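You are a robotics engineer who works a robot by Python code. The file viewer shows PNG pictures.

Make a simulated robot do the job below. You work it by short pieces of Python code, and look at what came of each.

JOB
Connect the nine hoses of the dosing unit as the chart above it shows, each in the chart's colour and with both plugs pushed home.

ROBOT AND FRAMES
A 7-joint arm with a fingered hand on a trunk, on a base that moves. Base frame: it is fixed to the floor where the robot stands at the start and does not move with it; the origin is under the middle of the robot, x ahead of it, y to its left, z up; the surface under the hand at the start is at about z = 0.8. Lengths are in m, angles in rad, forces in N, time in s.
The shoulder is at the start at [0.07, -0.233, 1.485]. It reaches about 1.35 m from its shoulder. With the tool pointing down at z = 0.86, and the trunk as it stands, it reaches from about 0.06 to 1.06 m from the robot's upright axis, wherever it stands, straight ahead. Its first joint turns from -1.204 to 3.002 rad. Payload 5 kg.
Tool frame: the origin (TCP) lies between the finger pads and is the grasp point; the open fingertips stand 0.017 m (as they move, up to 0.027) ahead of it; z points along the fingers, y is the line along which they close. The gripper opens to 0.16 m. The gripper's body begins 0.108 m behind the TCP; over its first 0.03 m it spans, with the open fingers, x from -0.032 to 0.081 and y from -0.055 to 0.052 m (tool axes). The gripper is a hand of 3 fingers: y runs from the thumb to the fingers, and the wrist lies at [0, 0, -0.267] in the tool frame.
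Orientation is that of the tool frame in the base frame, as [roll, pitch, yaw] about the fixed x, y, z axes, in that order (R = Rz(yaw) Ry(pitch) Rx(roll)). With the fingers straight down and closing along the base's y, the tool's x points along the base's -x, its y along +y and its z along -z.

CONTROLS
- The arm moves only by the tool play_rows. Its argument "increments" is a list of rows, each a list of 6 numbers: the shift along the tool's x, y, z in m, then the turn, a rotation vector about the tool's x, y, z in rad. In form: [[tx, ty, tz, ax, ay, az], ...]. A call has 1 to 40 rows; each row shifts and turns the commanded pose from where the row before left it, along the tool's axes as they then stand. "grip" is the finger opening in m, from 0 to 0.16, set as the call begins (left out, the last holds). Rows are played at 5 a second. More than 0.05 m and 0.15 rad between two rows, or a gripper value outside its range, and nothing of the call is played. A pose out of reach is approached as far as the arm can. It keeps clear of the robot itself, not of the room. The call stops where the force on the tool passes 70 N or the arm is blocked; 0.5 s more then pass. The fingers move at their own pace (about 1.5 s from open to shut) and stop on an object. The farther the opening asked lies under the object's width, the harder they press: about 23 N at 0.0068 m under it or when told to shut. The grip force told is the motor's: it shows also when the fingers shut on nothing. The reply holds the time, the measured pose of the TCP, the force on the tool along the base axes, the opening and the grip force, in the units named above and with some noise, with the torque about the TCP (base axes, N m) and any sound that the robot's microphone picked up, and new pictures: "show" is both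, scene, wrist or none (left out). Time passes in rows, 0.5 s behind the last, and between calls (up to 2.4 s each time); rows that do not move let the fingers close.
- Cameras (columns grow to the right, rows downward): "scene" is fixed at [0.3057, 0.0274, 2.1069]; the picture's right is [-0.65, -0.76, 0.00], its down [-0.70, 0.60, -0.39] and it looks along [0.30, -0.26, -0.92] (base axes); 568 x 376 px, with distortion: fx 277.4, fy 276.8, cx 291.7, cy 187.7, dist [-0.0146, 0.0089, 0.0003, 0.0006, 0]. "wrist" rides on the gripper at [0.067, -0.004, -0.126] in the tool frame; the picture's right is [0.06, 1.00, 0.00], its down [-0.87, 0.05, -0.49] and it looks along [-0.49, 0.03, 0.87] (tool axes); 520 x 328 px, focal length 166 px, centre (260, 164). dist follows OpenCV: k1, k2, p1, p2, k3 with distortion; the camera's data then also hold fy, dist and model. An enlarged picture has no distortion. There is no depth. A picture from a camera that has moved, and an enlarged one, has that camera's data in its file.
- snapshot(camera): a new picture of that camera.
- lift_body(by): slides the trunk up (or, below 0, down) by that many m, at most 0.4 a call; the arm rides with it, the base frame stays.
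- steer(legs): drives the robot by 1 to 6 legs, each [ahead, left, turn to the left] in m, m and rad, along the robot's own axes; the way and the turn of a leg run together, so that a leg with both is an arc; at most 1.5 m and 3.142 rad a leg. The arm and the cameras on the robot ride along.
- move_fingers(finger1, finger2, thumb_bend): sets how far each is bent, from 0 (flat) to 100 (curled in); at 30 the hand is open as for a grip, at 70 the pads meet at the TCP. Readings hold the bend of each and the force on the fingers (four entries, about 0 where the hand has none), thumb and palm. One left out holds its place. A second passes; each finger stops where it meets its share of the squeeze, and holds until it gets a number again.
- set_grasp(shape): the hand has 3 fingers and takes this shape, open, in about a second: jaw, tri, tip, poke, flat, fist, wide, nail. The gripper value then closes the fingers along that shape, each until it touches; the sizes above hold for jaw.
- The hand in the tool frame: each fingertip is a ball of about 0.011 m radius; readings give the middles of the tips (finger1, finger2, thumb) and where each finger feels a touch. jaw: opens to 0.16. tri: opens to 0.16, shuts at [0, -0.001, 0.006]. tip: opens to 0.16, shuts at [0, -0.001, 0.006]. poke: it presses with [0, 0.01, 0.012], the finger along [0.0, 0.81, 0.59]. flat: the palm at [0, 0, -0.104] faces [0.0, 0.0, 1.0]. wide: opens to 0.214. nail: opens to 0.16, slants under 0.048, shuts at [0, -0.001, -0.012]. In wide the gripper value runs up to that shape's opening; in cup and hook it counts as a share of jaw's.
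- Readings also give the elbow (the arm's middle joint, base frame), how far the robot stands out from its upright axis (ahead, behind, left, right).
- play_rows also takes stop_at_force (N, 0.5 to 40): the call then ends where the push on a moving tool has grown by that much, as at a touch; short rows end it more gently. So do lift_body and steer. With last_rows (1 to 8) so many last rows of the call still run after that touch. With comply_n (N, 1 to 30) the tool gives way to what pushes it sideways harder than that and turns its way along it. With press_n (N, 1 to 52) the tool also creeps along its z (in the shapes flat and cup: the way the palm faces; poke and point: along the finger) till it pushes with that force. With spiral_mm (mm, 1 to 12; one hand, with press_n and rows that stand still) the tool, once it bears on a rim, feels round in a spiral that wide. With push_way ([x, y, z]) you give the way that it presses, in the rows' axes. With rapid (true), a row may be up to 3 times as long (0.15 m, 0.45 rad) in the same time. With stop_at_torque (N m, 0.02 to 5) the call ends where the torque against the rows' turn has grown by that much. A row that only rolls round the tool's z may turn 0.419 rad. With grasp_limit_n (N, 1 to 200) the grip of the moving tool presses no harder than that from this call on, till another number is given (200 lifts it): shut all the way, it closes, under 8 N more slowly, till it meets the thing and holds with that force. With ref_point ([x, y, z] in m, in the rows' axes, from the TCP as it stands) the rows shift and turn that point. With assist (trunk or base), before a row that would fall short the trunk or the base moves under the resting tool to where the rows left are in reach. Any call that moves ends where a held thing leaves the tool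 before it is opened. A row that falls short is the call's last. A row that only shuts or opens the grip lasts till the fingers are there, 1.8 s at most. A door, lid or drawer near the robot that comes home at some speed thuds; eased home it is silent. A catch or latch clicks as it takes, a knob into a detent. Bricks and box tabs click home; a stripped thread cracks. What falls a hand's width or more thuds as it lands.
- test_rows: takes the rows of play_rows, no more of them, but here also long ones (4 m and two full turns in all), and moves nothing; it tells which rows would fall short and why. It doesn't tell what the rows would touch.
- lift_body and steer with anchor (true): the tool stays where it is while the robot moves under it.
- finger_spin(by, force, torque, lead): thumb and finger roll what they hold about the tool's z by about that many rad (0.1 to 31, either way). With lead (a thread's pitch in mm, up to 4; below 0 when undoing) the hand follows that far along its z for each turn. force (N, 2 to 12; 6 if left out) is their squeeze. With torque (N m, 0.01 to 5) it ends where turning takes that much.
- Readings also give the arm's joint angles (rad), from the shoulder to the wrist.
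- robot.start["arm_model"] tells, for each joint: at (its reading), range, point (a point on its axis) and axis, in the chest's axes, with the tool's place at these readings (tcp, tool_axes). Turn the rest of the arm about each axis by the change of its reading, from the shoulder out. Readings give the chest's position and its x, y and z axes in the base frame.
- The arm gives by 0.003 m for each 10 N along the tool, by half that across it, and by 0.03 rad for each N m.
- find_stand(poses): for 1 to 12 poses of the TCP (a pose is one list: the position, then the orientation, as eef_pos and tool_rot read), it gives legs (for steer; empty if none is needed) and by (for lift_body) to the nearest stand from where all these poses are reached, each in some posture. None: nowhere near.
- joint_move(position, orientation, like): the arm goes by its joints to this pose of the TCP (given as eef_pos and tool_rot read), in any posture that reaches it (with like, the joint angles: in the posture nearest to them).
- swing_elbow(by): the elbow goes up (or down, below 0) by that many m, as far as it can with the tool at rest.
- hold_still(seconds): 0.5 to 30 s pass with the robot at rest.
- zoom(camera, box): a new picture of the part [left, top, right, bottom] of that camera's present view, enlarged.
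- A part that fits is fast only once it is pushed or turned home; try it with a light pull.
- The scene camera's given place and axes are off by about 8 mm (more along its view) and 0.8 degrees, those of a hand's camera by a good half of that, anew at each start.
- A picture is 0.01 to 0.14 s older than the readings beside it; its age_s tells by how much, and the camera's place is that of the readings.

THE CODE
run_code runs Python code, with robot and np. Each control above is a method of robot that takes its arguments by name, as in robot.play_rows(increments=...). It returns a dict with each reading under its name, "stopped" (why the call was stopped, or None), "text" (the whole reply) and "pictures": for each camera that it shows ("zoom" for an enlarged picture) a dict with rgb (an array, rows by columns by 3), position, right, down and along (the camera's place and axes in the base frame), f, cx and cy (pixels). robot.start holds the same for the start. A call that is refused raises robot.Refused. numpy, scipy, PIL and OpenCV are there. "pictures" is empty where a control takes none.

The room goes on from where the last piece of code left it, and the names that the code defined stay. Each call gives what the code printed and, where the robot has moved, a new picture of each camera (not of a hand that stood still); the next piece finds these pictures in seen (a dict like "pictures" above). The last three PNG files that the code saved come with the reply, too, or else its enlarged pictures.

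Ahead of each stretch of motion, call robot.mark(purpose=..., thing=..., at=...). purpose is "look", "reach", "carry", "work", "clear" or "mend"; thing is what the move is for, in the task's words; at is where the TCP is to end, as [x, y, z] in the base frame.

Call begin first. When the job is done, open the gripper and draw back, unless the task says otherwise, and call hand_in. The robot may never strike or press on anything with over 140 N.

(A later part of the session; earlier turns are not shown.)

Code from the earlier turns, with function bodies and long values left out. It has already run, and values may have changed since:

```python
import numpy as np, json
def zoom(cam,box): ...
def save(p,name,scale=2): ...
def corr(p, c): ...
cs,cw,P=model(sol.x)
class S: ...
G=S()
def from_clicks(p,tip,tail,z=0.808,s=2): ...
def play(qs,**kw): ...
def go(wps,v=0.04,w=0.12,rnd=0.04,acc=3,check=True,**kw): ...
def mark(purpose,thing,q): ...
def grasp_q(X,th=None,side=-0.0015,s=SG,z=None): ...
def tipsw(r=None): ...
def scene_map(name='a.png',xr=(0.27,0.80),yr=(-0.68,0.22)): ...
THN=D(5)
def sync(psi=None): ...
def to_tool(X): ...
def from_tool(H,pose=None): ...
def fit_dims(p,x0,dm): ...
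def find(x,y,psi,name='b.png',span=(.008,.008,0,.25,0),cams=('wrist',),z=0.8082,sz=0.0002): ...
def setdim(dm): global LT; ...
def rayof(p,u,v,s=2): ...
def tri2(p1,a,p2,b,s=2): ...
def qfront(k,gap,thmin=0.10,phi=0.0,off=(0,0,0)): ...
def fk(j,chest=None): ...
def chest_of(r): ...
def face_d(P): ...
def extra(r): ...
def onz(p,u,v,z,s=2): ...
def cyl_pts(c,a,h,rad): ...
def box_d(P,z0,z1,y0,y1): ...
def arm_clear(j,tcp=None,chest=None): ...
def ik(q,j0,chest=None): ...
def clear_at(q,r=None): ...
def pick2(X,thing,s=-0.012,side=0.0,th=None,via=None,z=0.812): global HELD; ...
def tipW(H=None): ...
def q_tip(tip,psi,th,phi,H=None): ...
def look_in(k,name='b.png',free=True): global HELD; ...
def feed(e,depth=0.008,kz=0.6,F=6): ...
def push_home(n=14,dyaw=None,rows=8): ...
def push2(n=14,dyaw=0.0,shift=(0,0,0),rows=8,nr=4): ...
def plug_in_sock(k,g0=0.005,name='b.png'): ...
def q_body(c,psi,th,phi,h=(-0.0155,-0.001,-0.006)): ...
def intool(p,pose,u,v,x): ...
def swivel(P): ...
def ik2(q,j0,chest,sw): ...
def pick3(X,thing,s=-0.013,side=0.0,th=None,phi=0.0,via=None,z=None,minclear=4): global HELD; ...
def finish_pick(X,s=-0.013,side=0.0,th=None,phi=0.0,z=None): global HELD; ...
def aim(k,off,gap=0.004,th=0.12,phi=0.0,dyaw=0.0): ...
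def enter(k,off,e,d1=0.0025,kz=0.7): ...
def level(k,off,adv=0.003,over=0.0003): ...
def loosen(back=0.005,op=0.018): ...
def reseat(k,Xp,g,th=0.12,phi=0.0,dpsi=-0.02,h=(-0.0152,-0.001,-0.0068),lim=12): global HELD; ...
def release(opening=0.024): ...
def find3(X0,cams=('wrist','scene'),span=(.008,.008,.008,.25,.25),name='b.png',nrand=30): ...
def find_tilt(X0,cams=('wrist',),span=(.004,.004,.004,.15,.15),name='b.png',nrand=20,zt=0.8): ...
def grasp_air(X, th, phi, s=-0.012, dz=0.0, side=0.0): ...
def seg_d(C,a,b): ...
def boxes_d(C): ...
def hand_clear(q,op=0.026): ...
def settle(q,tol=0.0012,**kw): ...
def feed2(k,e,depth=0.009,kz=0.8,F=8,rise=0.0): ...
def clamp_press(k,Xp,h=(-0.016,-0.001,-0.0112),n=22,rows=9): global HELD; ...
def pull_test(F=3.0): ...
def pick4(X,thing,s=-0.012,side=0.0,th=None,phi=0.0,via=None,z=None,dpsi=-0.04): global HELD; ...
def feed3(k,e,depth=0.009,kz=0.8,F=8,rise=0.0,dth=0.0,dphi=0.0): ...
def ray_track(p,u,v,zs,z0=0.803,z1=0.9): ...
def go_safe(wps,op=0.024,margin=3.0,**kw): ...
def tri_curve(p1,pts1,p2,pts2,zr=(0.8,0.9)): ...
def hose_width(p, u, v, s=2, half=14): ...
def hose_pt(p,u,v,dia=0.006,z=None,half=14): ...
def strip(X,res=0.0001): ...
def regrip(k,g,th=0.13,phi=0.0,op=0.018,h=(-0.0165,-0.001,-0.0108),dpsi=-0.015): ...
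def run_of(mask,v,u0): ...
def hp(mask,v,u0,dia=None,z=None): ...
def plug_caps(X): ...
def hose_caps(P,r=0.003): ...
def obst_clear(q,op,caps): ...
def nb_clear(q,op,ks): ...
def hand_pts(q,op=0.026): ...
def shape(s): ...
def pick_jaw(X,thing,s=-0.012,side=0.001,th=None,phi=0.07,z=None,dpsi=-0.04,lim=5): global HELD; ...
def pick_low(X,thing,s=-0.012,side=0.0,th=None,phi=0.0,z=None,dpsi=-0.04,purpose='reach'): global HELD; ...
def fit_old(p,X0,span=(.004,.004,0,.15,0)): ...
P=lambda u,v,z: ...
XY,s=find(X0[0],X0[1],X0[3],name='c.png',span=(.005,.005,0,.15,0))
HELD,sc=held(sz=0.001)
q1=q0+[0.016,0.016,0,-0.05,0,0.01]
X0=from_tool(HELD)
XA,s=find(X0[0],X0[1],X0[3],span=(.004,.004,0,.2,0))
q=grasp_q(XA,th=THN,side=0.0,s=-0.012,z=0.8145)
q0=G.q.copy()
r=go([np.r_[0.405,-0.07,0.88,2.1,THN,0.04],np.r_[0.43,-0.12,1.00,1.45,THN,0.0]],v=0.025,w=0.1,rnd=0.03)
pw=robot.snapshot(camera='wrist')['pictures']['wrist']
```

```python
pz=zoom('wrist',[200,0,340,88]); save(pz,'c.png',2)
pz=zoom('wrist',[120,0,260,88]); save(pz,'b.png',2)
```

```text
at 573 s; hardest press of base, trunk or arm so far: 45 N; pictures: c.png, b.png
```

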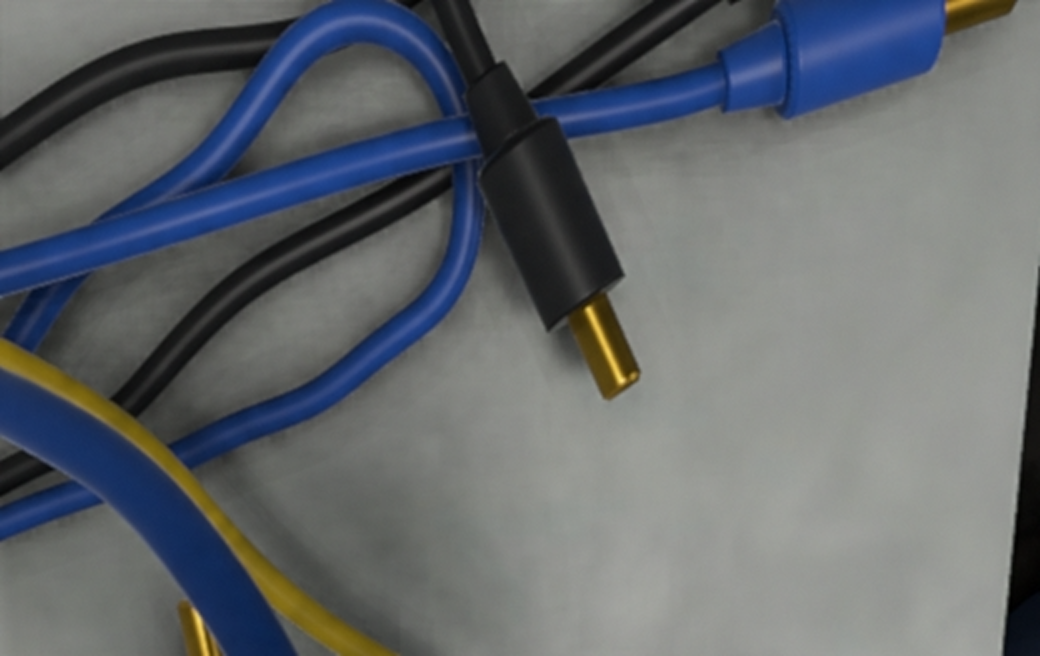

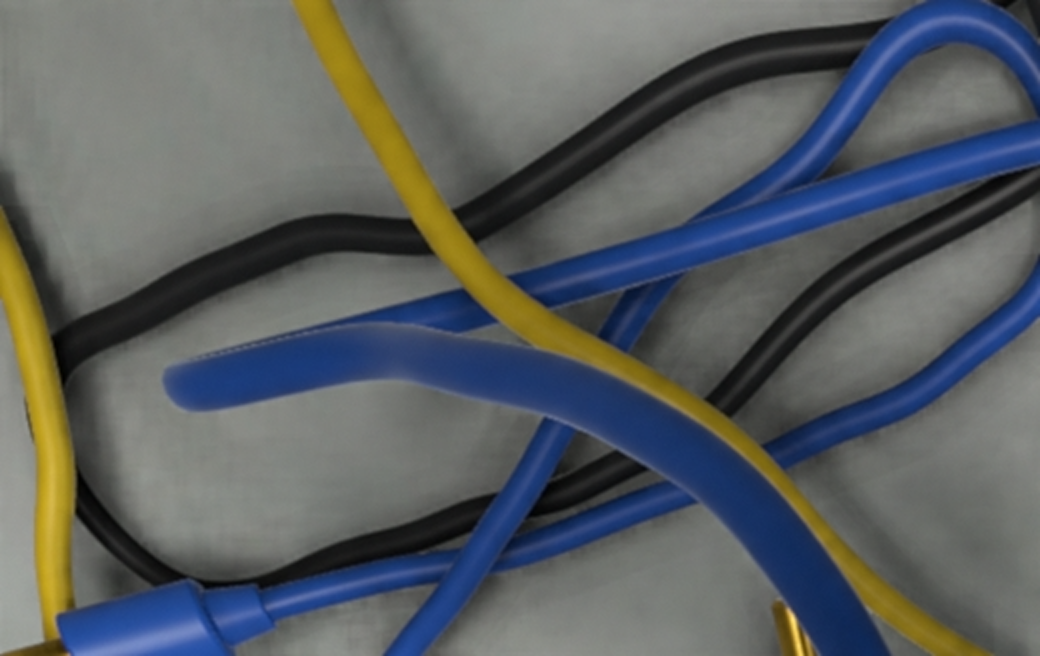

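```python
sync()
r=go_safe([np.r_[0.50,-0.155,1.045,1.45,THN,0],np.r_[0.575,-0.19,1.12,1.35,THN,0]],op=0.012,v=0.022,w=0.1,rnd=0.04); tipsw()
tv=scene_map('a.png',xr=(0.27,0.75),yr=(-0.55,0.05))
pw=robot.snapshot(camera='wrist')['pictures']['wrist']; save(pw,'c.png',2)
```

```text
least room unit 92.0 at row 11 of 12
t 575.7 pos [0.5757, -0.1882, 1.1089] F [-0.2, -0.3, -0.6] open 0.0046 ff 12.9 stop None j [1.684, 0.92, -1.878, 1.707, -1.279, 0.073, -0.565]
   pinch [ 0.5755 -0.1891  1.1209  1.3445  0.081  -0.0016] off mm [0.5 0.8 0.9] rot mrad [-6.5 -0.2 -5.5]
  F [-0.2, -0.3, -0.6] forces [4.9, 5.2, 10.6] ff 12.9 tips [[0.0151, 0.0101, -0.011], [-0.0145, 0.0144, -0.0119], [0.0004, -0.0155, -0.0127]] 
  world [[0.5623, -0.2015, 1.1186], [0.5647, -0.1718, 1.1219], [0.5905, -0.1931, 1.1216]] touch [[0.5701, -0.2001, 1.1126], [0.5728, -0.1726, 1.1178], [0.5829, -0.191, 1.1148]] t 575.7
at 576 s; hardest press of base, trunk or arm so far: 45 N; pictures: scene, wrist, a.png, c.png
```

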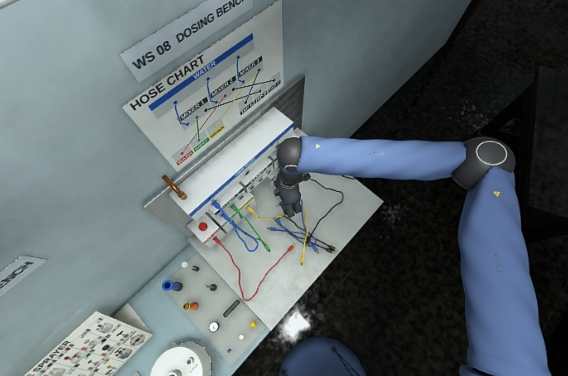

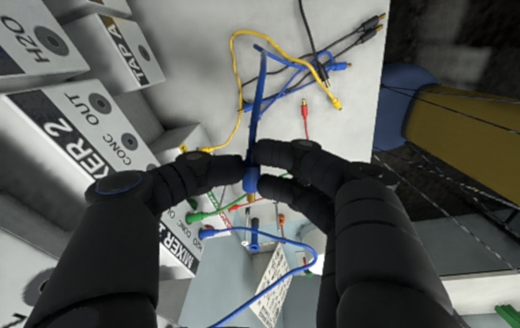

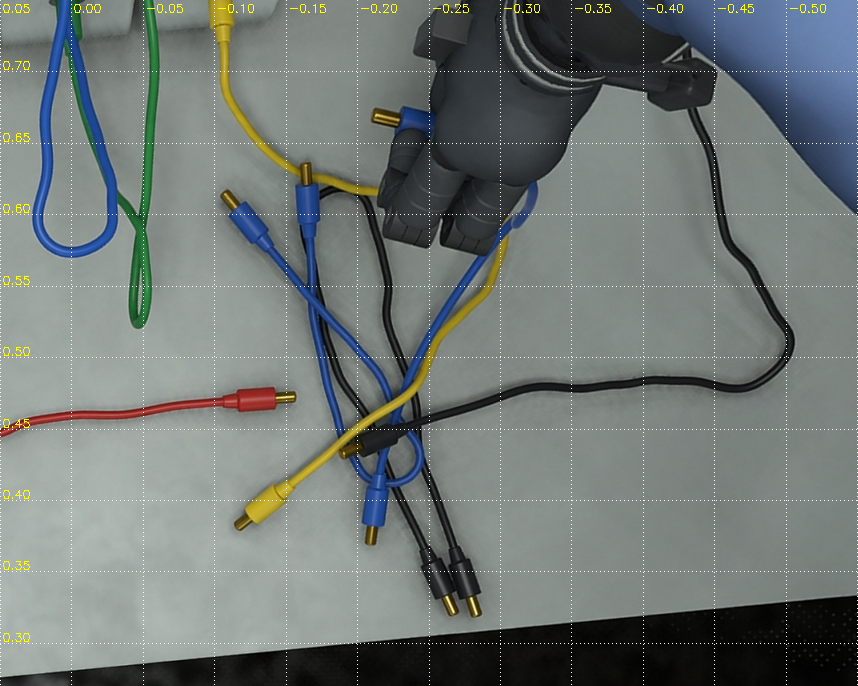

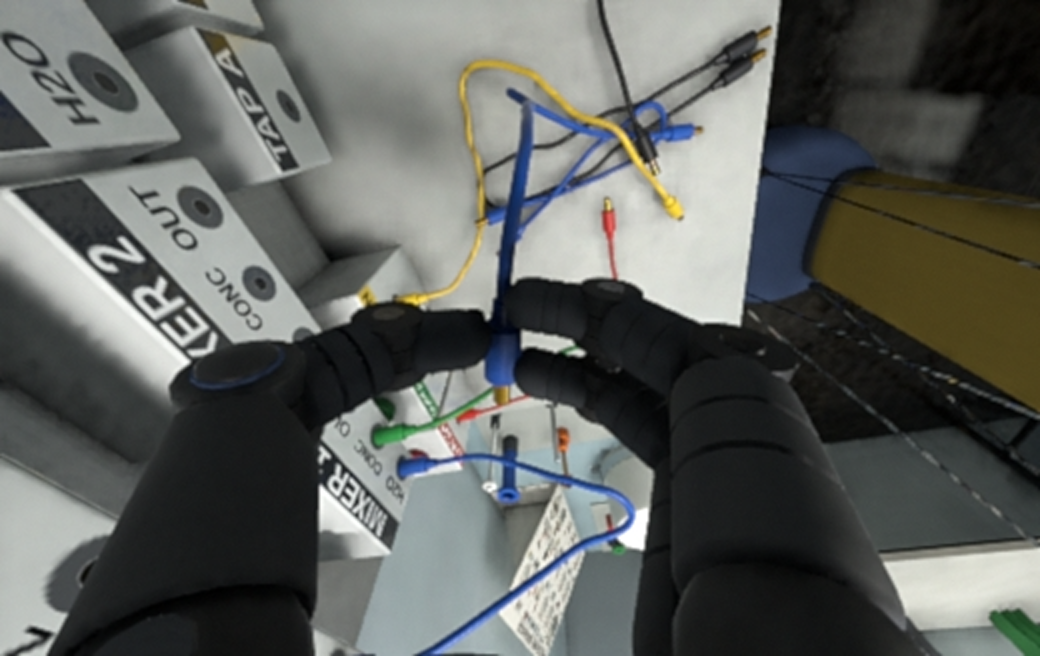

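```python
sync()
r=go_safe([np.r_[0.555,-0.19,1.19,1.35,THN,0],np.r_[0.53,-0.19,1.275,1.30,THN,0]],op=0.012,v=0.018,w=0.1,rnd=0.04); tipsw()
tv=scene_map('a.png',xr=(0.27,0.75),yr=(-0.55,0.05))
pz=zoom('wrist',[210,30,370,130]); save(pz,'c.png',2)
```

```text
least room unit 93.5 at row 0 of 11
t 579.2 pos [0.5278, -0.1882, 1.2588] F [-0.3, -1.0, 0.0] open 0.0046 ff 13.3 stop None j [2.077, 0.953, -2.089, 1.881, -1.311, 0.265, -0.41]
   pinch [ 0.5275 -0.1892  1.2708  1.2991  0.084  -0.0056] off mm [-2.5  0.8 -4.2] rot mrad [-4.6 -4.5 -0.9]
  F [-0.3, -1.0, 0.0] forces [5.9, 5.2, 10.8] ff 13.3 tips [[0.0151, 0.0101, -0.011], [-0.0145, 0.0144, -0.0119], [0.0004, -0.0155, -0.0127]] 
  world [[0.5137, -0.2009, 1.2684], [0.5175, -0.1714, 1.2718], [0.5423, -0.1938, 1.2715]] touch [[0.5215, -0.199, 1.263], [0.5252, -0.1732, 1.2679], [0.5353, -0.1907, 1.2643]] t 579.2
at 586 s; hardest press of base, trunk or arm so far: 45 N; pictures: scene, wrist, a.png, c.png
```

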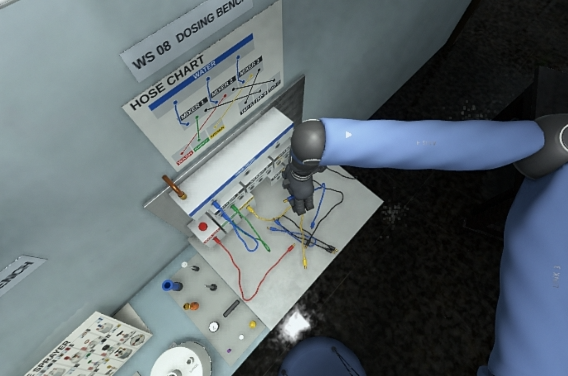

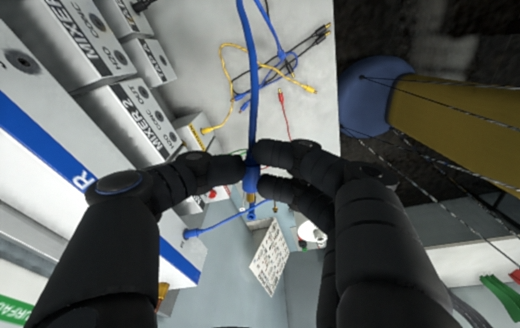

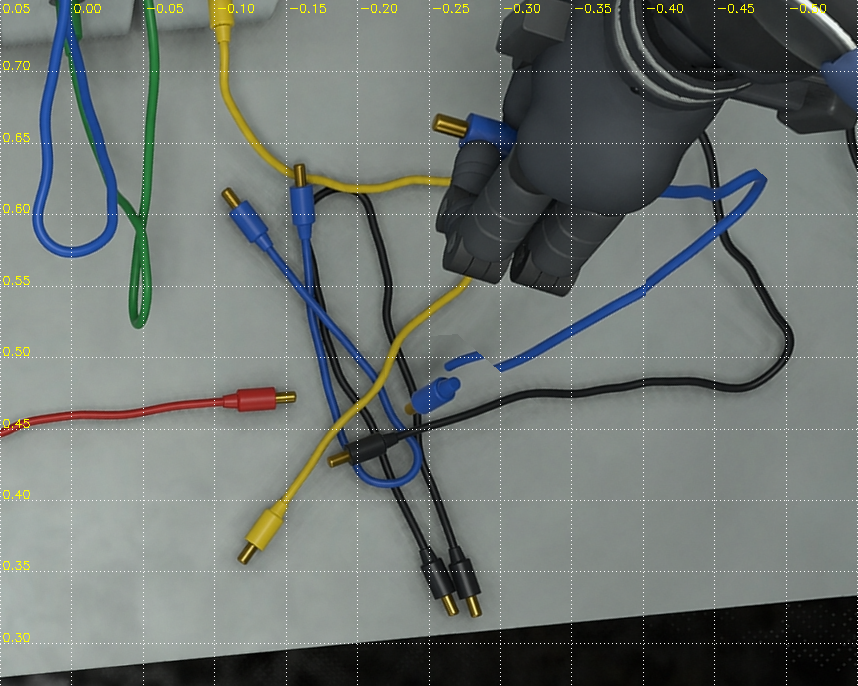

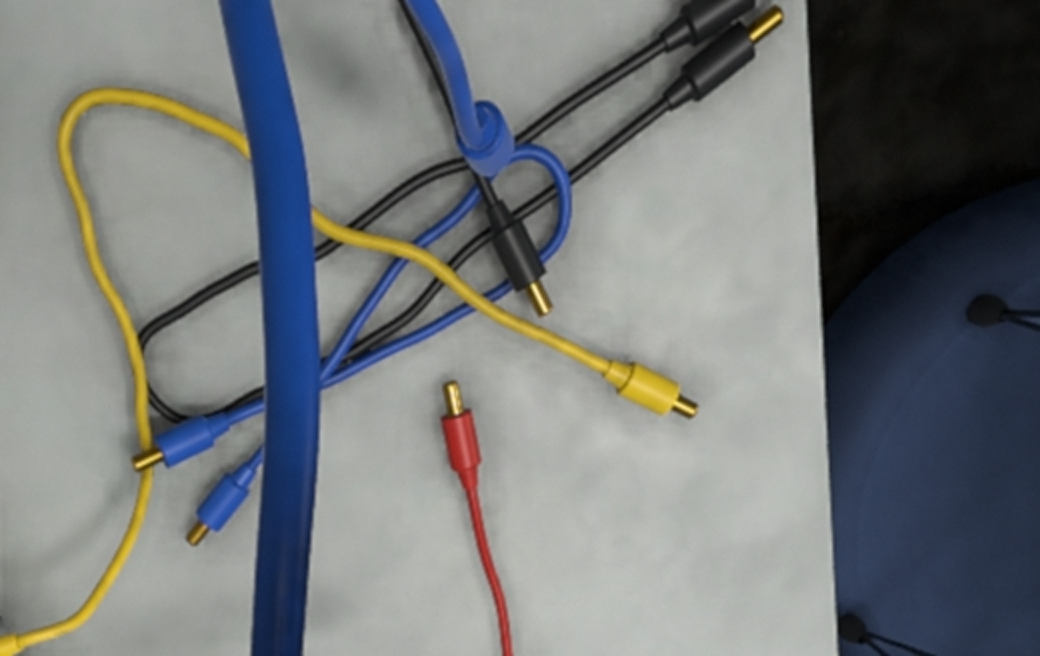

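```python
p1=corr(zoom('wrist',[250,25,330,75]),cw); p2=corr(zoom('scene',[295,200,335,240]),cs)
save(p1,'b.png',2); save(p2,'c.png',2)
```

```text
at 587 s; hardest press of base, trunk or arm so far: 45 N; pictures: b.png, c.png
```

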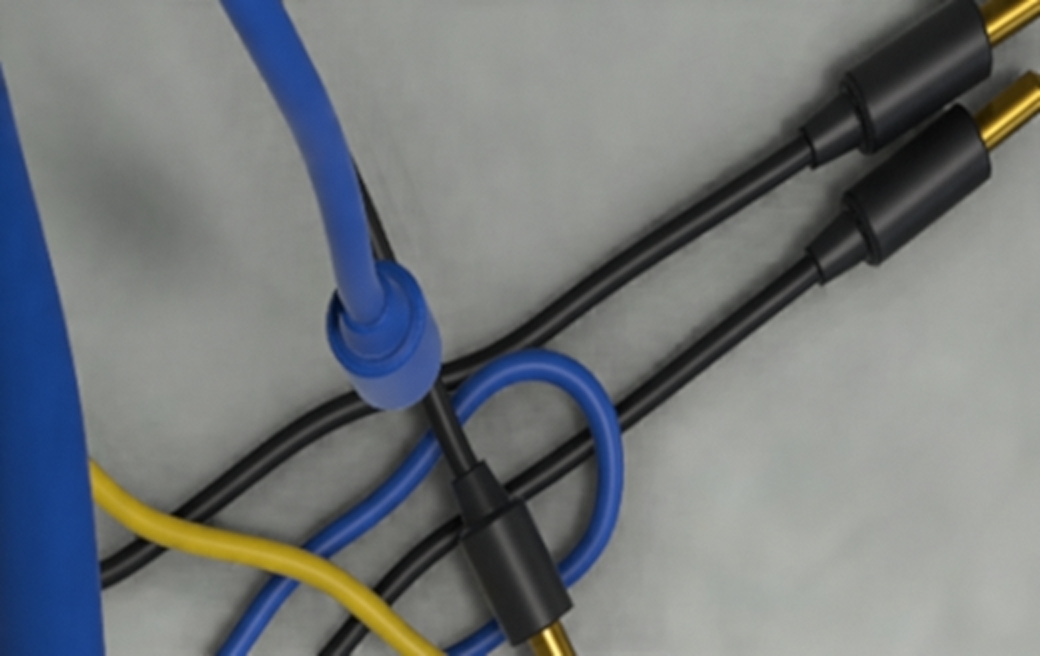

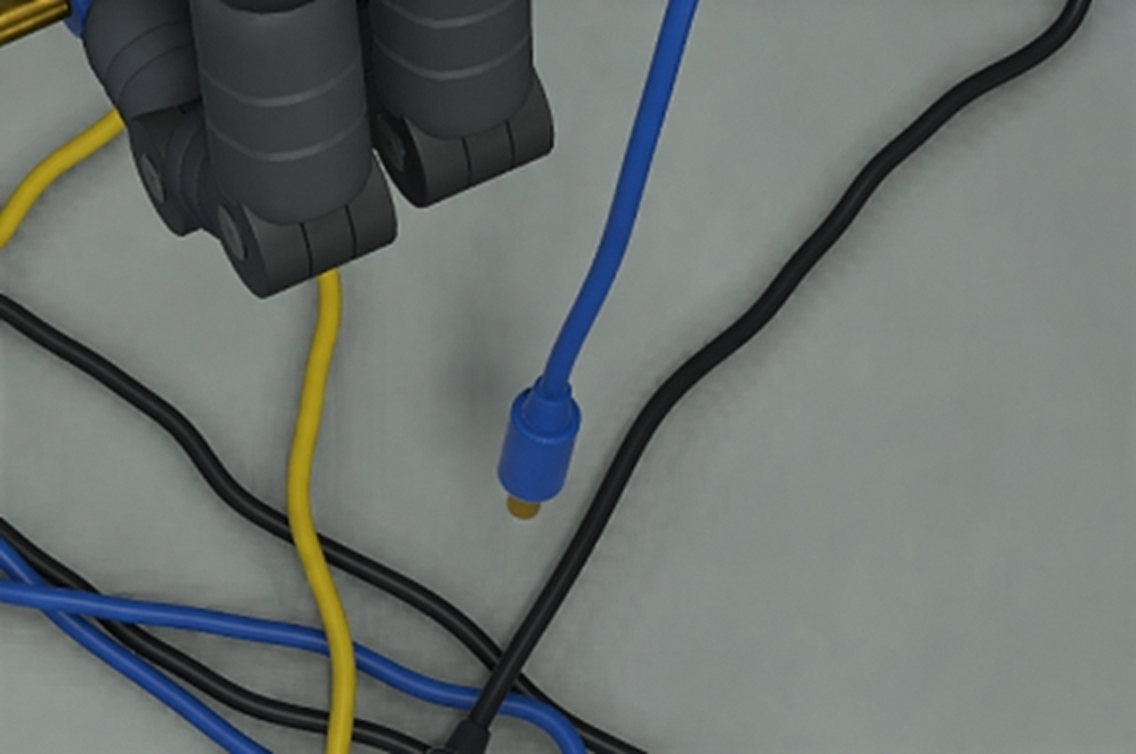

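```python
def tri(pa,ua,va,pb,ub,vb,s=2):
    o1,d1=rayof(pa,ua,va,s); o2,d2=rayof(pb,ub,vb,s)
    t=np.linalg.lstsq(np.c_[d1,-d2],o2-o1,rcond=None)[0]; A=o1+d1*t[0]; B=o2+d2*t[1]; return (A+B)/2,np.linalg.norm(A-B)
c,e=tri(p1,385,340,p2,538,448); print(c,e)
X,s=find3(np.r_[c,2.2,-1.0],span=(.006,.006,.01,.4,.25),nrand=40)
print(G.q)
```

```text
[ 0.4682 -0.2547  0.9389] 0.0014426903593699378
plug [ 0.4687 -0.2546  0.9399  2.1779 -1.2418] score 0.71 tip [ 0.4638 -0.2474  0.9145]
[ 0.53   -0.19    1.275   1.3     0.0873  0.    ]
at 587 s; hardest press of base, trunk or arm so far: 45 N; pictures: b.png
```

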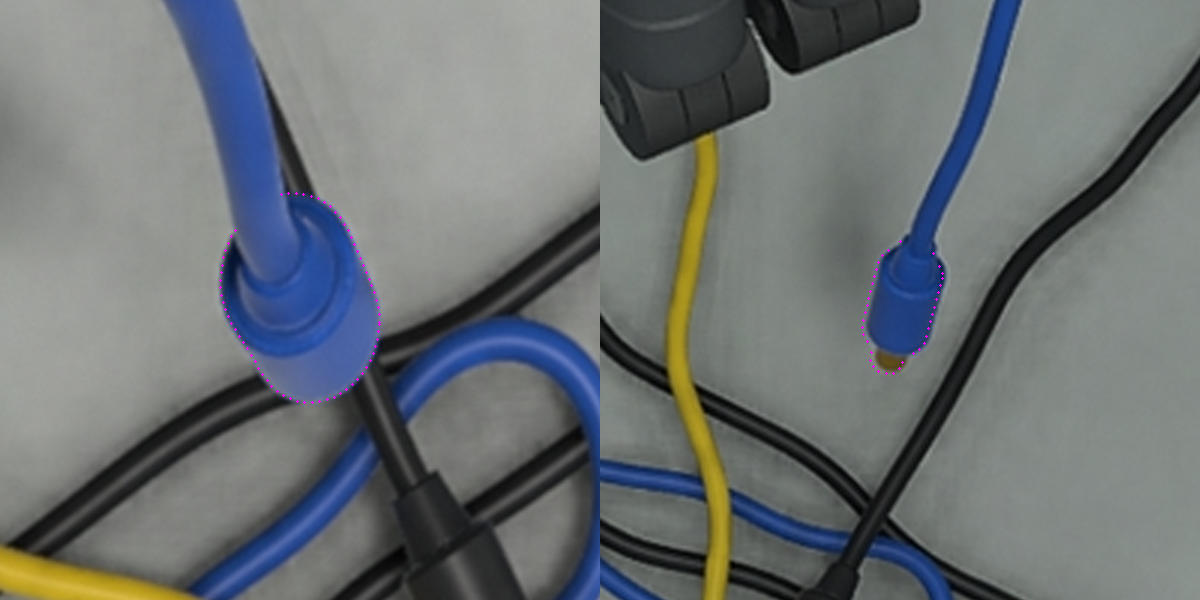

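```python
sync()
r=go_safe([np.r_[0.535,-0.26,1.235,1.9,THN,0],np.r_[0.54,-0.30,1.175,2.2,THN,0]],op=0.012,v=0.018,w=0.09,rnd=0.04,acc=4); tipsw()
tv=scene_map('a.png',xr=(0.27,0.75),yr=(-0.55,0.05))
pw=robot.snapshot(camera='wrist')['pictures']['wrist']; save(pw,'c.png',2)
```

```text
least room unit 138.3 at row 10 of 14
t 590.0 pos [0.5385, -0.2978, 1.1622] F [1.0, 0.9, -0.2] open 0.0046 ff 12.6 stop None j [2.014, 0.983, -2.253, 1.698, -1.232, 0.278, -1.541]
   pinch [ 0.5391 -0.2986  1.1742  2.2013  0.085  -0.0036] off mm [-0.9  1.4 -0.8] rot mrad [ 0.3 -4.2  1.3]
  F [1.0, 0.9, -0.2] forces [6.3, 5.0, 10.8] ff 12.6 tips [[0.0151, 0.0101, -0.011], [-0.0145, 0.0144, -0.0119], [0.0004, -0.0155, -0.0127]] 
  world [[0.5397, -0.3167, 1.1718], [0.5189, -0.2955, 1.1752], [0.5519, -0.2899, 1.1749]] touch [[0.5429, -0.3089, 1.165], [0.5242, -0.2895, 1.1712], [0.5454, -0.2937, 1.1673]] t 590.0
at 593 s; hardest press of base, trunk or arm so far: 45 N; pictures: scene, wrist, a.png, c.png
```

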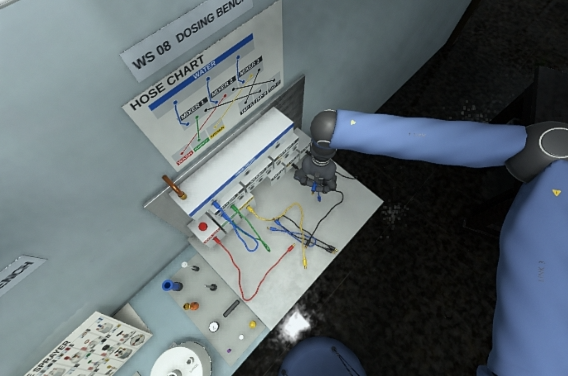

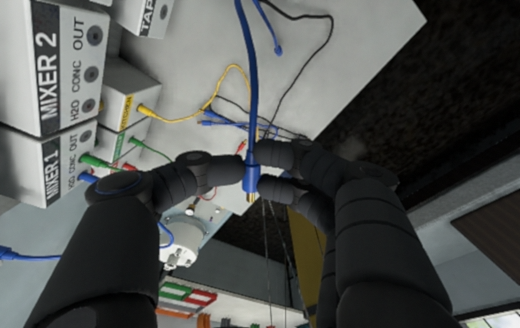

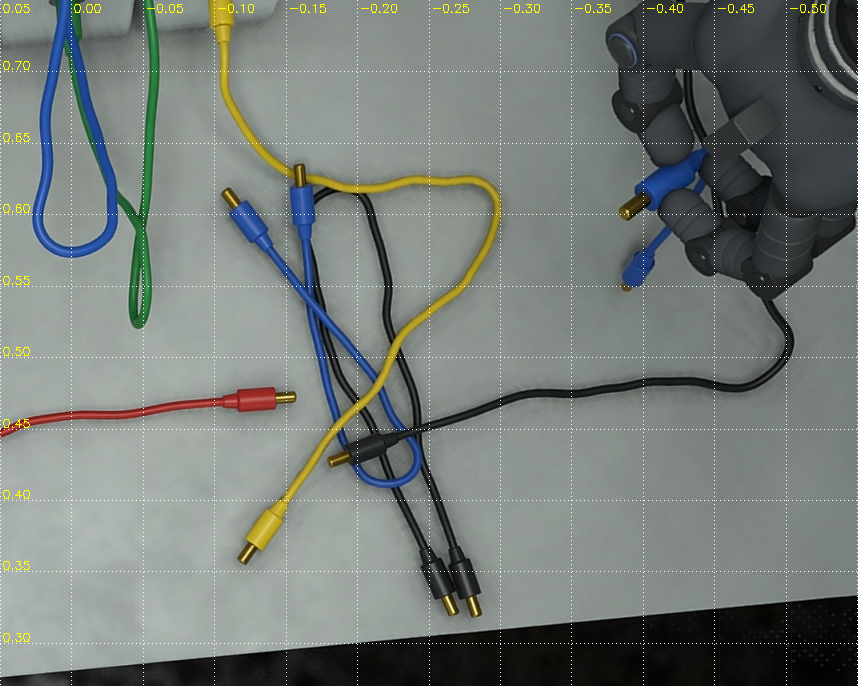

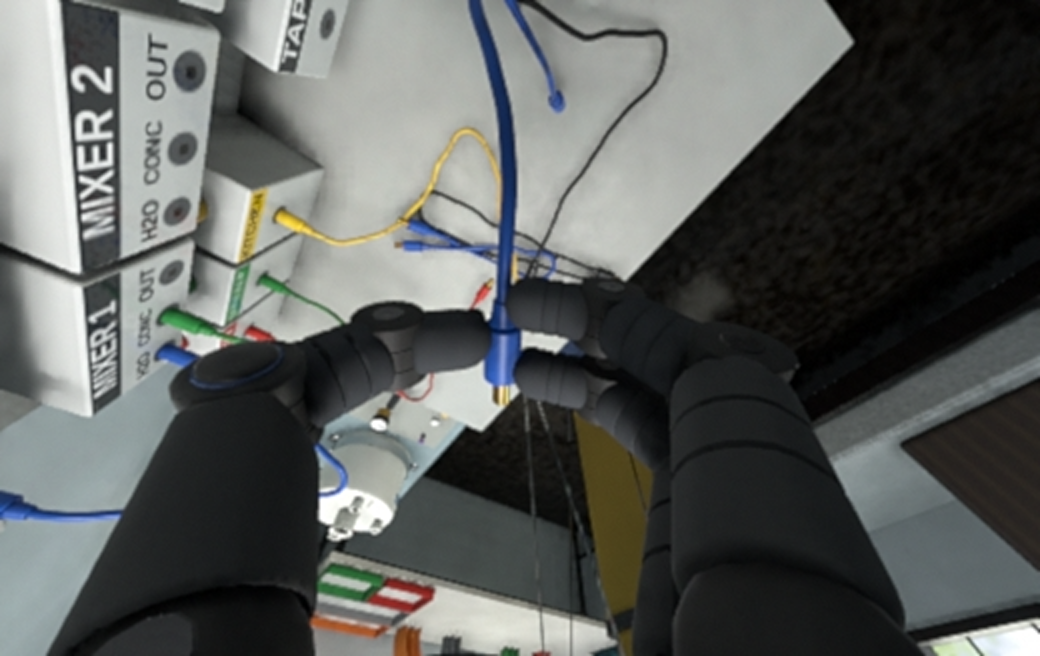

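```python
sync()
r=go_safe([np.r_[0.55,-0.295,1.135,2.15,THN,0],np.r_[0.60,-0.235,1.075,1.45,THN,0]],op=0.012,v=0.018,w=0.09,rnd=0.03,acc=2); tipsw()
tv=scene_map('a.png',xr=(0.27,0.75),yr=(-0.55,0.05))
pw=robot.snapshot(camera='wrist')['pictures']['wrist']; save(pw,'c.png',2)
```

```text
least room unit 75.9 at row 10 of 11
t 595.3 pos [0.5998, -0.2327, 1.0621] F [0.2, 0.6, 0.8] open 0.0046 ff 12.9 stop None j [1.737, 0.892, -2.07, 1.587, -1.136, 0.154, -0.763]
   pinch [ 0.5997 -0.2337  1.0741  1.4527  0.086   0.0016] off mm [-0.3  1.3 -0.9] rot mrad [-1.1  1.7  2.7]
  F [0.2, 0.6, 0.8] forces [6.4, 5.2, 11.0] ff 12.9 tips [[0.0151, 0.0101, -0.011], [-0.0145, 0.0144, -0.0119], [0.0004, -0.0155, -0.0127]] 
  world [[0.5879, -0.2474, 1.0718], [0.5871, -0.2177, 1.0752], [0.615, -0.236, 1.0747]] touch [[0.5955, -0.2431, 1.0656], [0.5949, -0.2165, 1.071], [0.6081, -0.2336, 1.0663]] t 595.3
at 597 s; hardest press of base, trunk or arm so far: 45 N; pictures: scene, wrist, a.png, c.png
```

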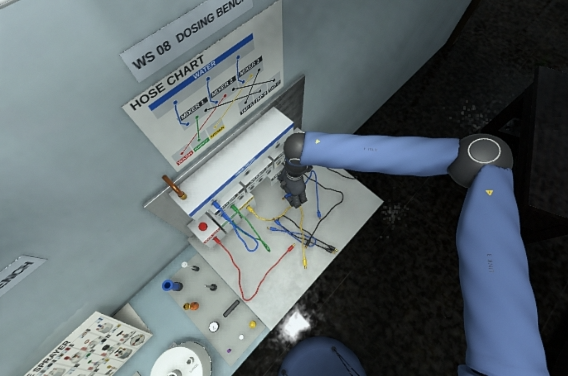

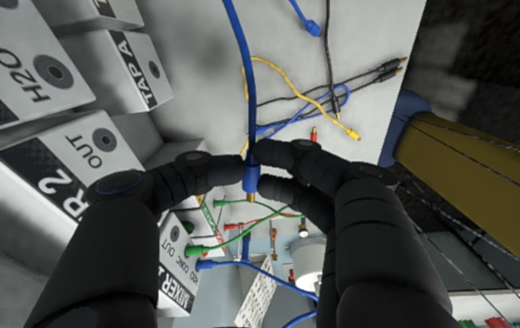

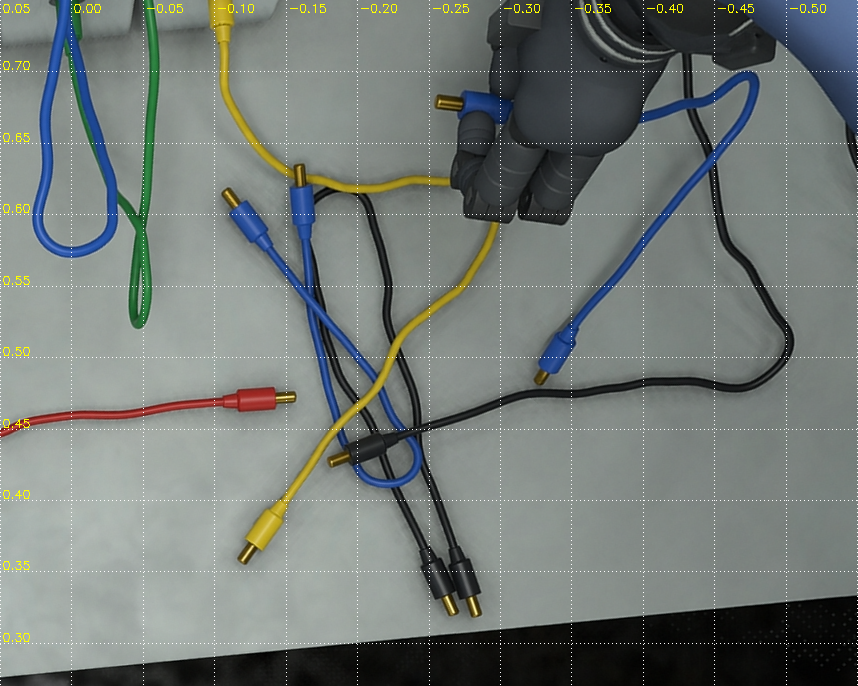

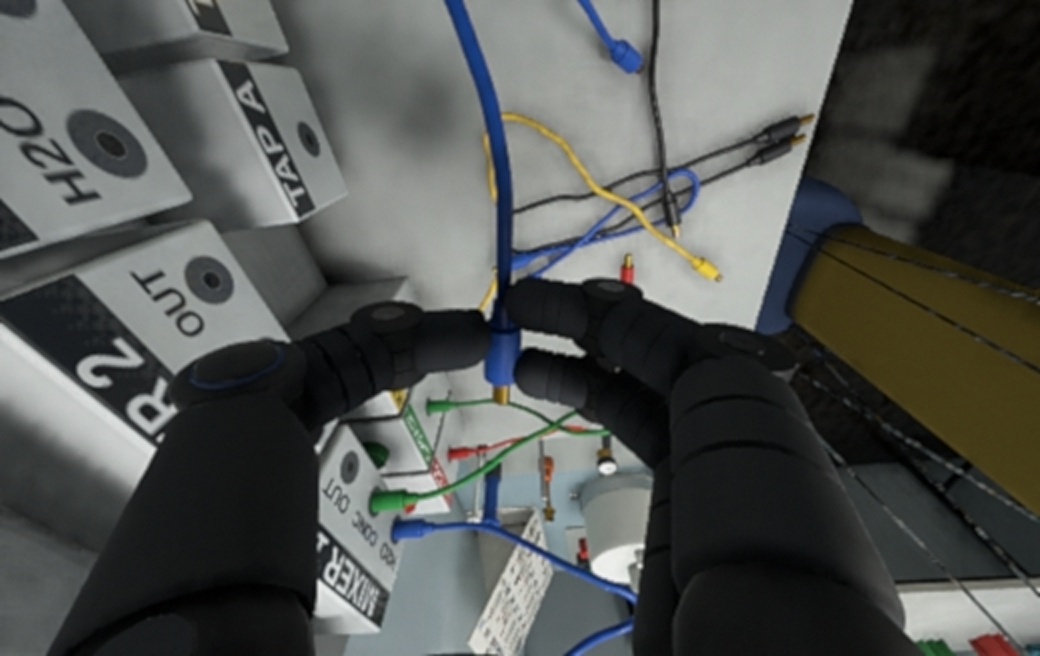

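```python
sync()
tq=np.r_[0.622,-0.36,0.8135,1.2,THN,0]
mark('carry','blue hose',tq)
r=go_safe([np.r_[0.615,-0.29,0.99,1.3,THN,0],np.r_[0.622,-0.345,0.89,1.2,THN,0]],op=0.012,v=0.02,w=0.09,rnd=0.03,acc=2); tipsw()
tv=scene_map('a.png',xr=(0.27,0.78),yr=(-0.68,-0.05))
pw=robot.snapshot(camera='wrist')['pictures']['wrist']; save(pw,'c.png',2)
```

```text
least room plug TB 50.9 at row 11 of 12
t 600.3 pos [0.6206, -0.3419, 0.8774] F [0.2, 0.7, -0.4] open 0.0045 ff 13.1 stop None j [1.478, 0.862, -2.105, 1.262, -0.904, 0.168, -0.742]
   pinch [ 0.6202 -0.3429  0.8894  1.1953  0.089  -0.0036] off mm [-1.8  2.1 -0.6] rot mrad [ 0.3 -4.  -4.7]
  F [0.2, 0.7, -0.4] forces [6.4, 5.0, 11.0] ff 13.1 tips [[0.0151, 0.0101, -0.011], [-0.0145, 0.0144, -0.0119], [0.0004, -0.0155, -0.0127]] 
  world [[0.6053, -0.3531, 0.887], [0.6121, -0.3241, 0.8905], [0.6344, -0.349, 0.8901]] touch [[0.6138, -0.3511, 0.8806], [0.6189, -0.3259, 0.8861], [0.6279, -0.3454, 0.8821]] t 600.3
at 600 s; hardest press of base, trunk or arm so far: 45 N; pictures: scene, wrist, a.png, c.png
```

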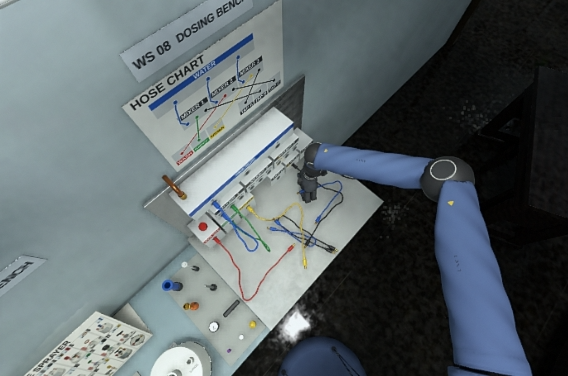

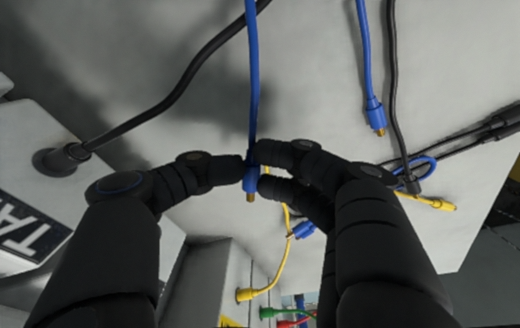

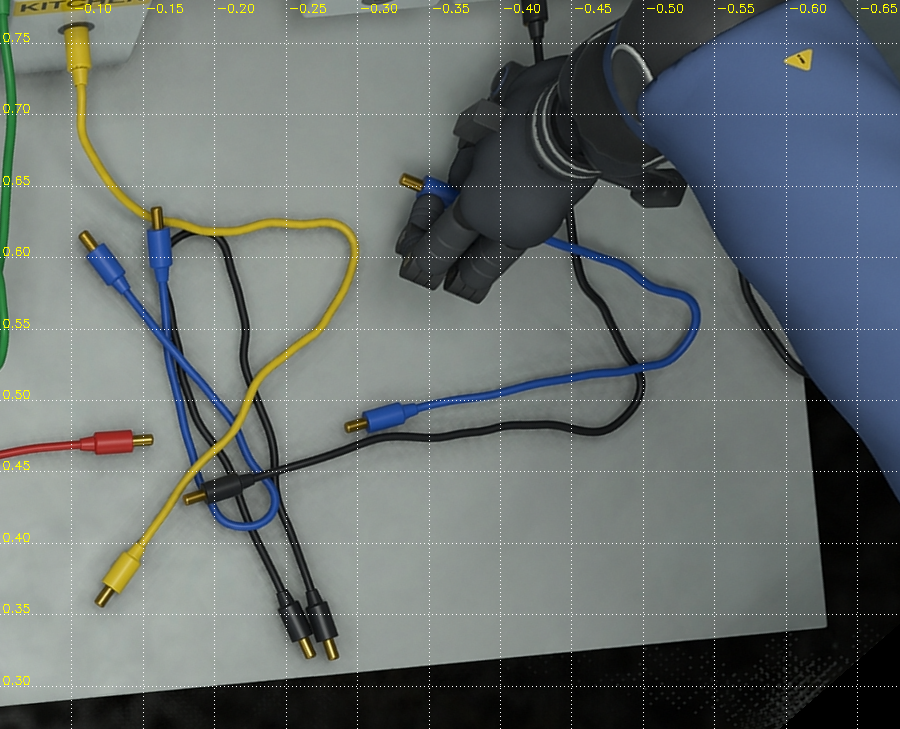

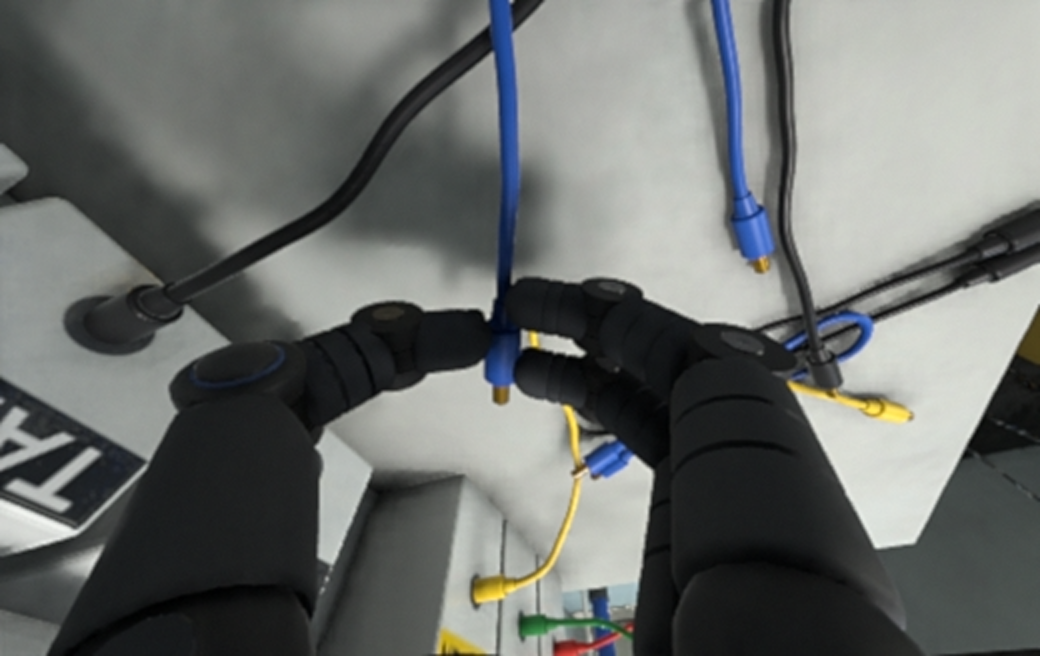

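```python
sync()
tq=np.r_[0.618,-0.358,0.815,1.15,THN,0]
r=go_safe([tq+[0,0,0.015,0,0,0],tq],op=0.012,v=0.016,w=0.09,rnd=0.01,acc=2); tipsw()
sync(); q0=G.q.copy()
mark('clear','blue hose',q0+[0,0,0.04,0,0,0])
r=play(np.array([q0,q0,q0+[0,0,0.002,0,0,0],q0+[0,0,0.008,0,0,0],q0+[0,0,0.02,0,0,0]]),grip=0.022,grasp_limit_n=200); extra(r)
hq=np.r_[0.439,-0.222,0.865,1.9,THN,0.0]
mark('reach','black hose',hq)
r=go_safe([q0+[-0.02,0.01,0.055,0.1,0,0],np.r_[0.47,-0.245,0.88,1.75,THN,0],hq],op=0.022,v=0.035,w=0.12,rnd=0.02); sync()
pw=robot.snapshot(camera='wrist')['pictures']['wrist']; save(pw,'a.png',2); pwc=corr(pw,cw)
XK,s=find3([0.437,-0.21,0.818,1.9,0],cams=('wrist',),span=(.004,.004,0.006,.15,.15),nrand=25)
```

```text
least room plug TB 33.4 at row 3 of 6
t 601.9 pos [0.6189, -0.3573, 0.8033] F [-0.5, -0.7, 0.9] open 0.005 ff 13.2 stop None j [1.36, 0.815, -2.087, 1.131, -0.831, 0.188, -0.742]
   pinch [ 0.6185 -0.3583  0.8153  1.1489  0.089   0.0036] off mm [ 0.5 -0.3  0.3] rot mrad [ 3.   2.6 -1.1]
  F [-0.5, -0.7, 0.9] forces [7.7, 5.0, 11.6] ff 13.2 tips [[0.0151, 0.0101, -0.011], [-0.0145, 0.0144, -0.0119], [0.0004, -0.0155, -0.0127]] 
  world [[0.6032, -0.3678, 0.813], [0.6113, -0.3392, 0.8165], [0.6325, -0.3651, 0.8159]] touch [[0.6111, -0.367, 0.8065], [0.6193, -0.3407, 0.8122], [0.626, -0.3616, 0.8082]] t 601.9
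t 604.0 pos [0.618, -0.3567, 0.823] F [0.2, 0.6, -0.5] open 0.0219 ff 0.0 stop None j [1.391, 0.829, -2.103, 1.164, -0.841, 0.187, -0.73]
   pinch [ 0.6176 -0.3577  0.835   1.1488  0.089   0.0026] off mm [-0.3  2.  -2.4] rot mrad [-2.1 -1.4  1.1]
least room plug TB 35.0 at row 0 of 10
t 606.7 pos [0.4385, -0.2181, 0.8492] F [-0.9, 0.4, 0.2] open 0.022 ff 0.0 stop None j [1.478, 0.958, -2.171, 1.756, -0.876, -0.096, -1.157]
   pinch [ 0.4388 -0.2191  0.8612  1.9026  0.086   0.0006] off mm [-0.2  2.9 -3.8] rot mrad [-1.4  0.1  2.6]
plug [ 0.432  -0.1944  0.7783  1.8189  0.3349] score 0.54 tip [ 0.4258 -0.1699  0.7871]
at 607 s; hardest press of base, trunk or arm so far: 45 N; pictures: scene, wrist, a.png, b.png
```

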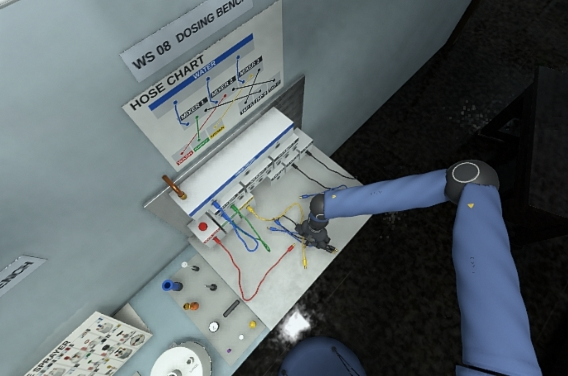

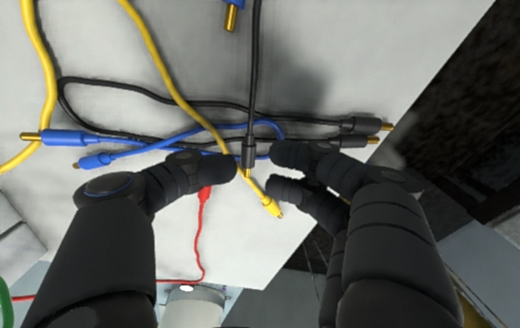

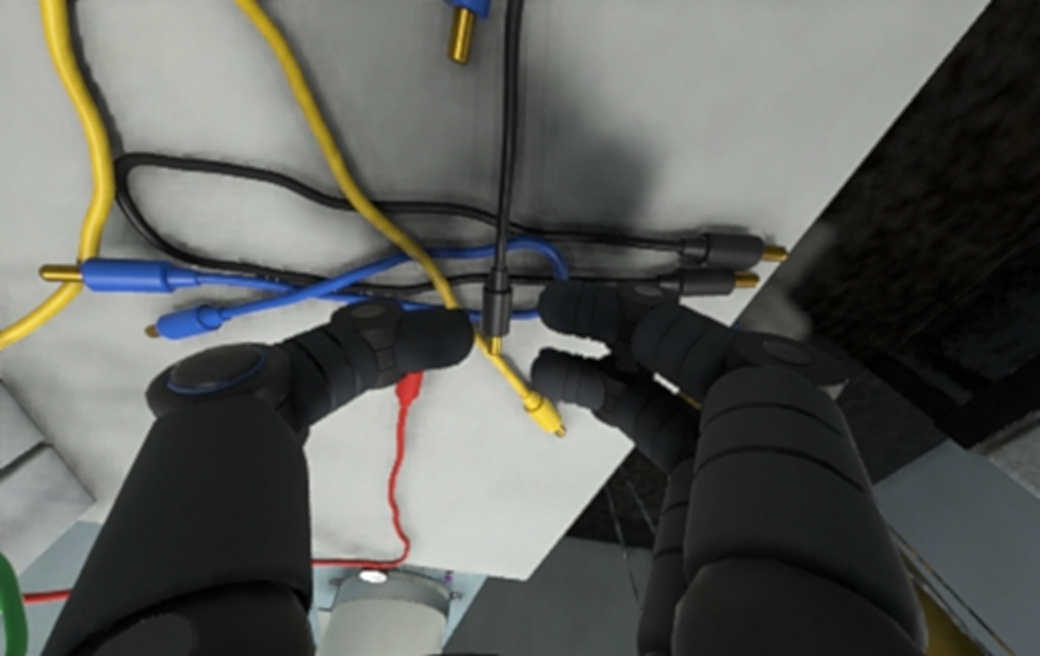

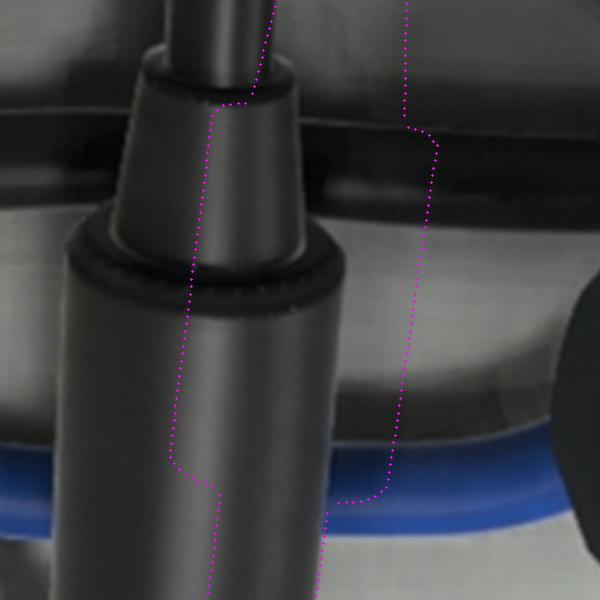

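```python
X0=from_clicks(pwc,(495,353),(500,268),z=0.814); print(X0)
XK,s=find3(X0,cams=('wrist',),span=(.003,.003,0.005,.1,.15),nrand=25)
P=lambda u,v,z:onz(pwc,u,v,z)
yel=[P(350,190,0.811),P(410,243,0.815),P(445,290,0.813),P(480,340,0.809),P(525,392,0.808)]; print(np.round(yel,4))
b2=[P(300,295,0.809),P(400,262,0.808),P(470,250,0.806),P(530,243,0.809),P(560,265,0.809),P(555,300,0.807),P(520,313,0.804),P(460,312,0.803),P(380,300,0.803)]
k1a=[P(340,203,0.803),P(450,208,0.803),P(530,233,0.803),P(680,247,0.807)]; k1b=[P(380,292,0.803),P(470,280,0.803),P(570,280,0.803),P(665,285,0.807)]
groups={'Y':hose_caps(yel),'B2':hose_caps(b2),'K1':hose_caps(k1a)+hose_caps(k1b)}
print(np.round(k1a,3))
```

```text
[ 0.4398 -0.201   0.814   1.8781  0.    ]
plug [ 0.4407 -0.2029  0.8161  1.8738  0.1112] score 0.85 tip [ 0.4327 -0.1775  0.8191]
[[ 0.5203 -0.2318  0.811 ]
 [ 0.4903 -0.2202  0.815 ]
 [ 0.4688 -0.2016  0.813 ]
 [ 0.4415 -0.1756  0.809 ]
 [ 0.4006 -0.1464  0.808 ]]
[[ 0.527 -0.221  0.803]
 [ 0.479 -0.239  0.803]
 [ 0.439 -0.243  0.803]
 [ 0.369 -0.266  0.807]]
at 607 s; hardest press of base, trunk or arm so far: 45 N; pictures: b.png
```

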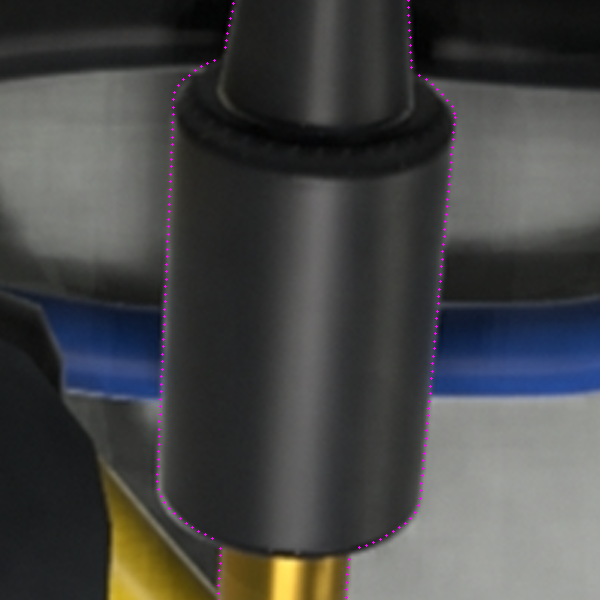

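```python
best=[]
for s_ in(-0.016,-0.012,-0.008,-0.004):
  for dp in(-0.2,-0.04,0.15):
    for ph in(-0.12,-0.05,0.02):
        for z in np.arange(0.815,0.832,0.001):
            q=grasp_q(XK,th=THN,side=0.0,s=s_,z=z); q[3]+=dp; q[5]=ph
            if min(obst_clear(q,0.02,c)[0] for c in groups.values())>0: best.append((round(z,3),s_,dp,ph)); break
best.sort(); print(best[:12])
```

```text
[(np.float64(0.825), -0.016, -0.2, 0.02), (np.float64(0.825), -0.008, -0.2, -0.05), (np.float64(0.826), -0.016, -0.2, -0.05), (np.float64(0.826), -0.016, -0.04, -0.05), (np.float64(0.826), -0.016, -0.04, 0.02), (np.float64(0.826), -0.016, 0.15, -0.05), (np.float64(0.826), -0.012, -0.2, -0.05), (np.float64(0.826), -0.012, -0.2, 0.02), (np.float64(0.826), -0.012, -0.04, -0.05), (np.float64(0.826), -0.012, 0.15, -0.05), (np.float64(0.826), -0.008, -0.2, -0.12), (np.float64(0.826), -0.008, -0.2, 0.02)]
at 607 s; hardest press of base, trunk or arm so far: 45 N; pictures: none, as the robot has not moved
```

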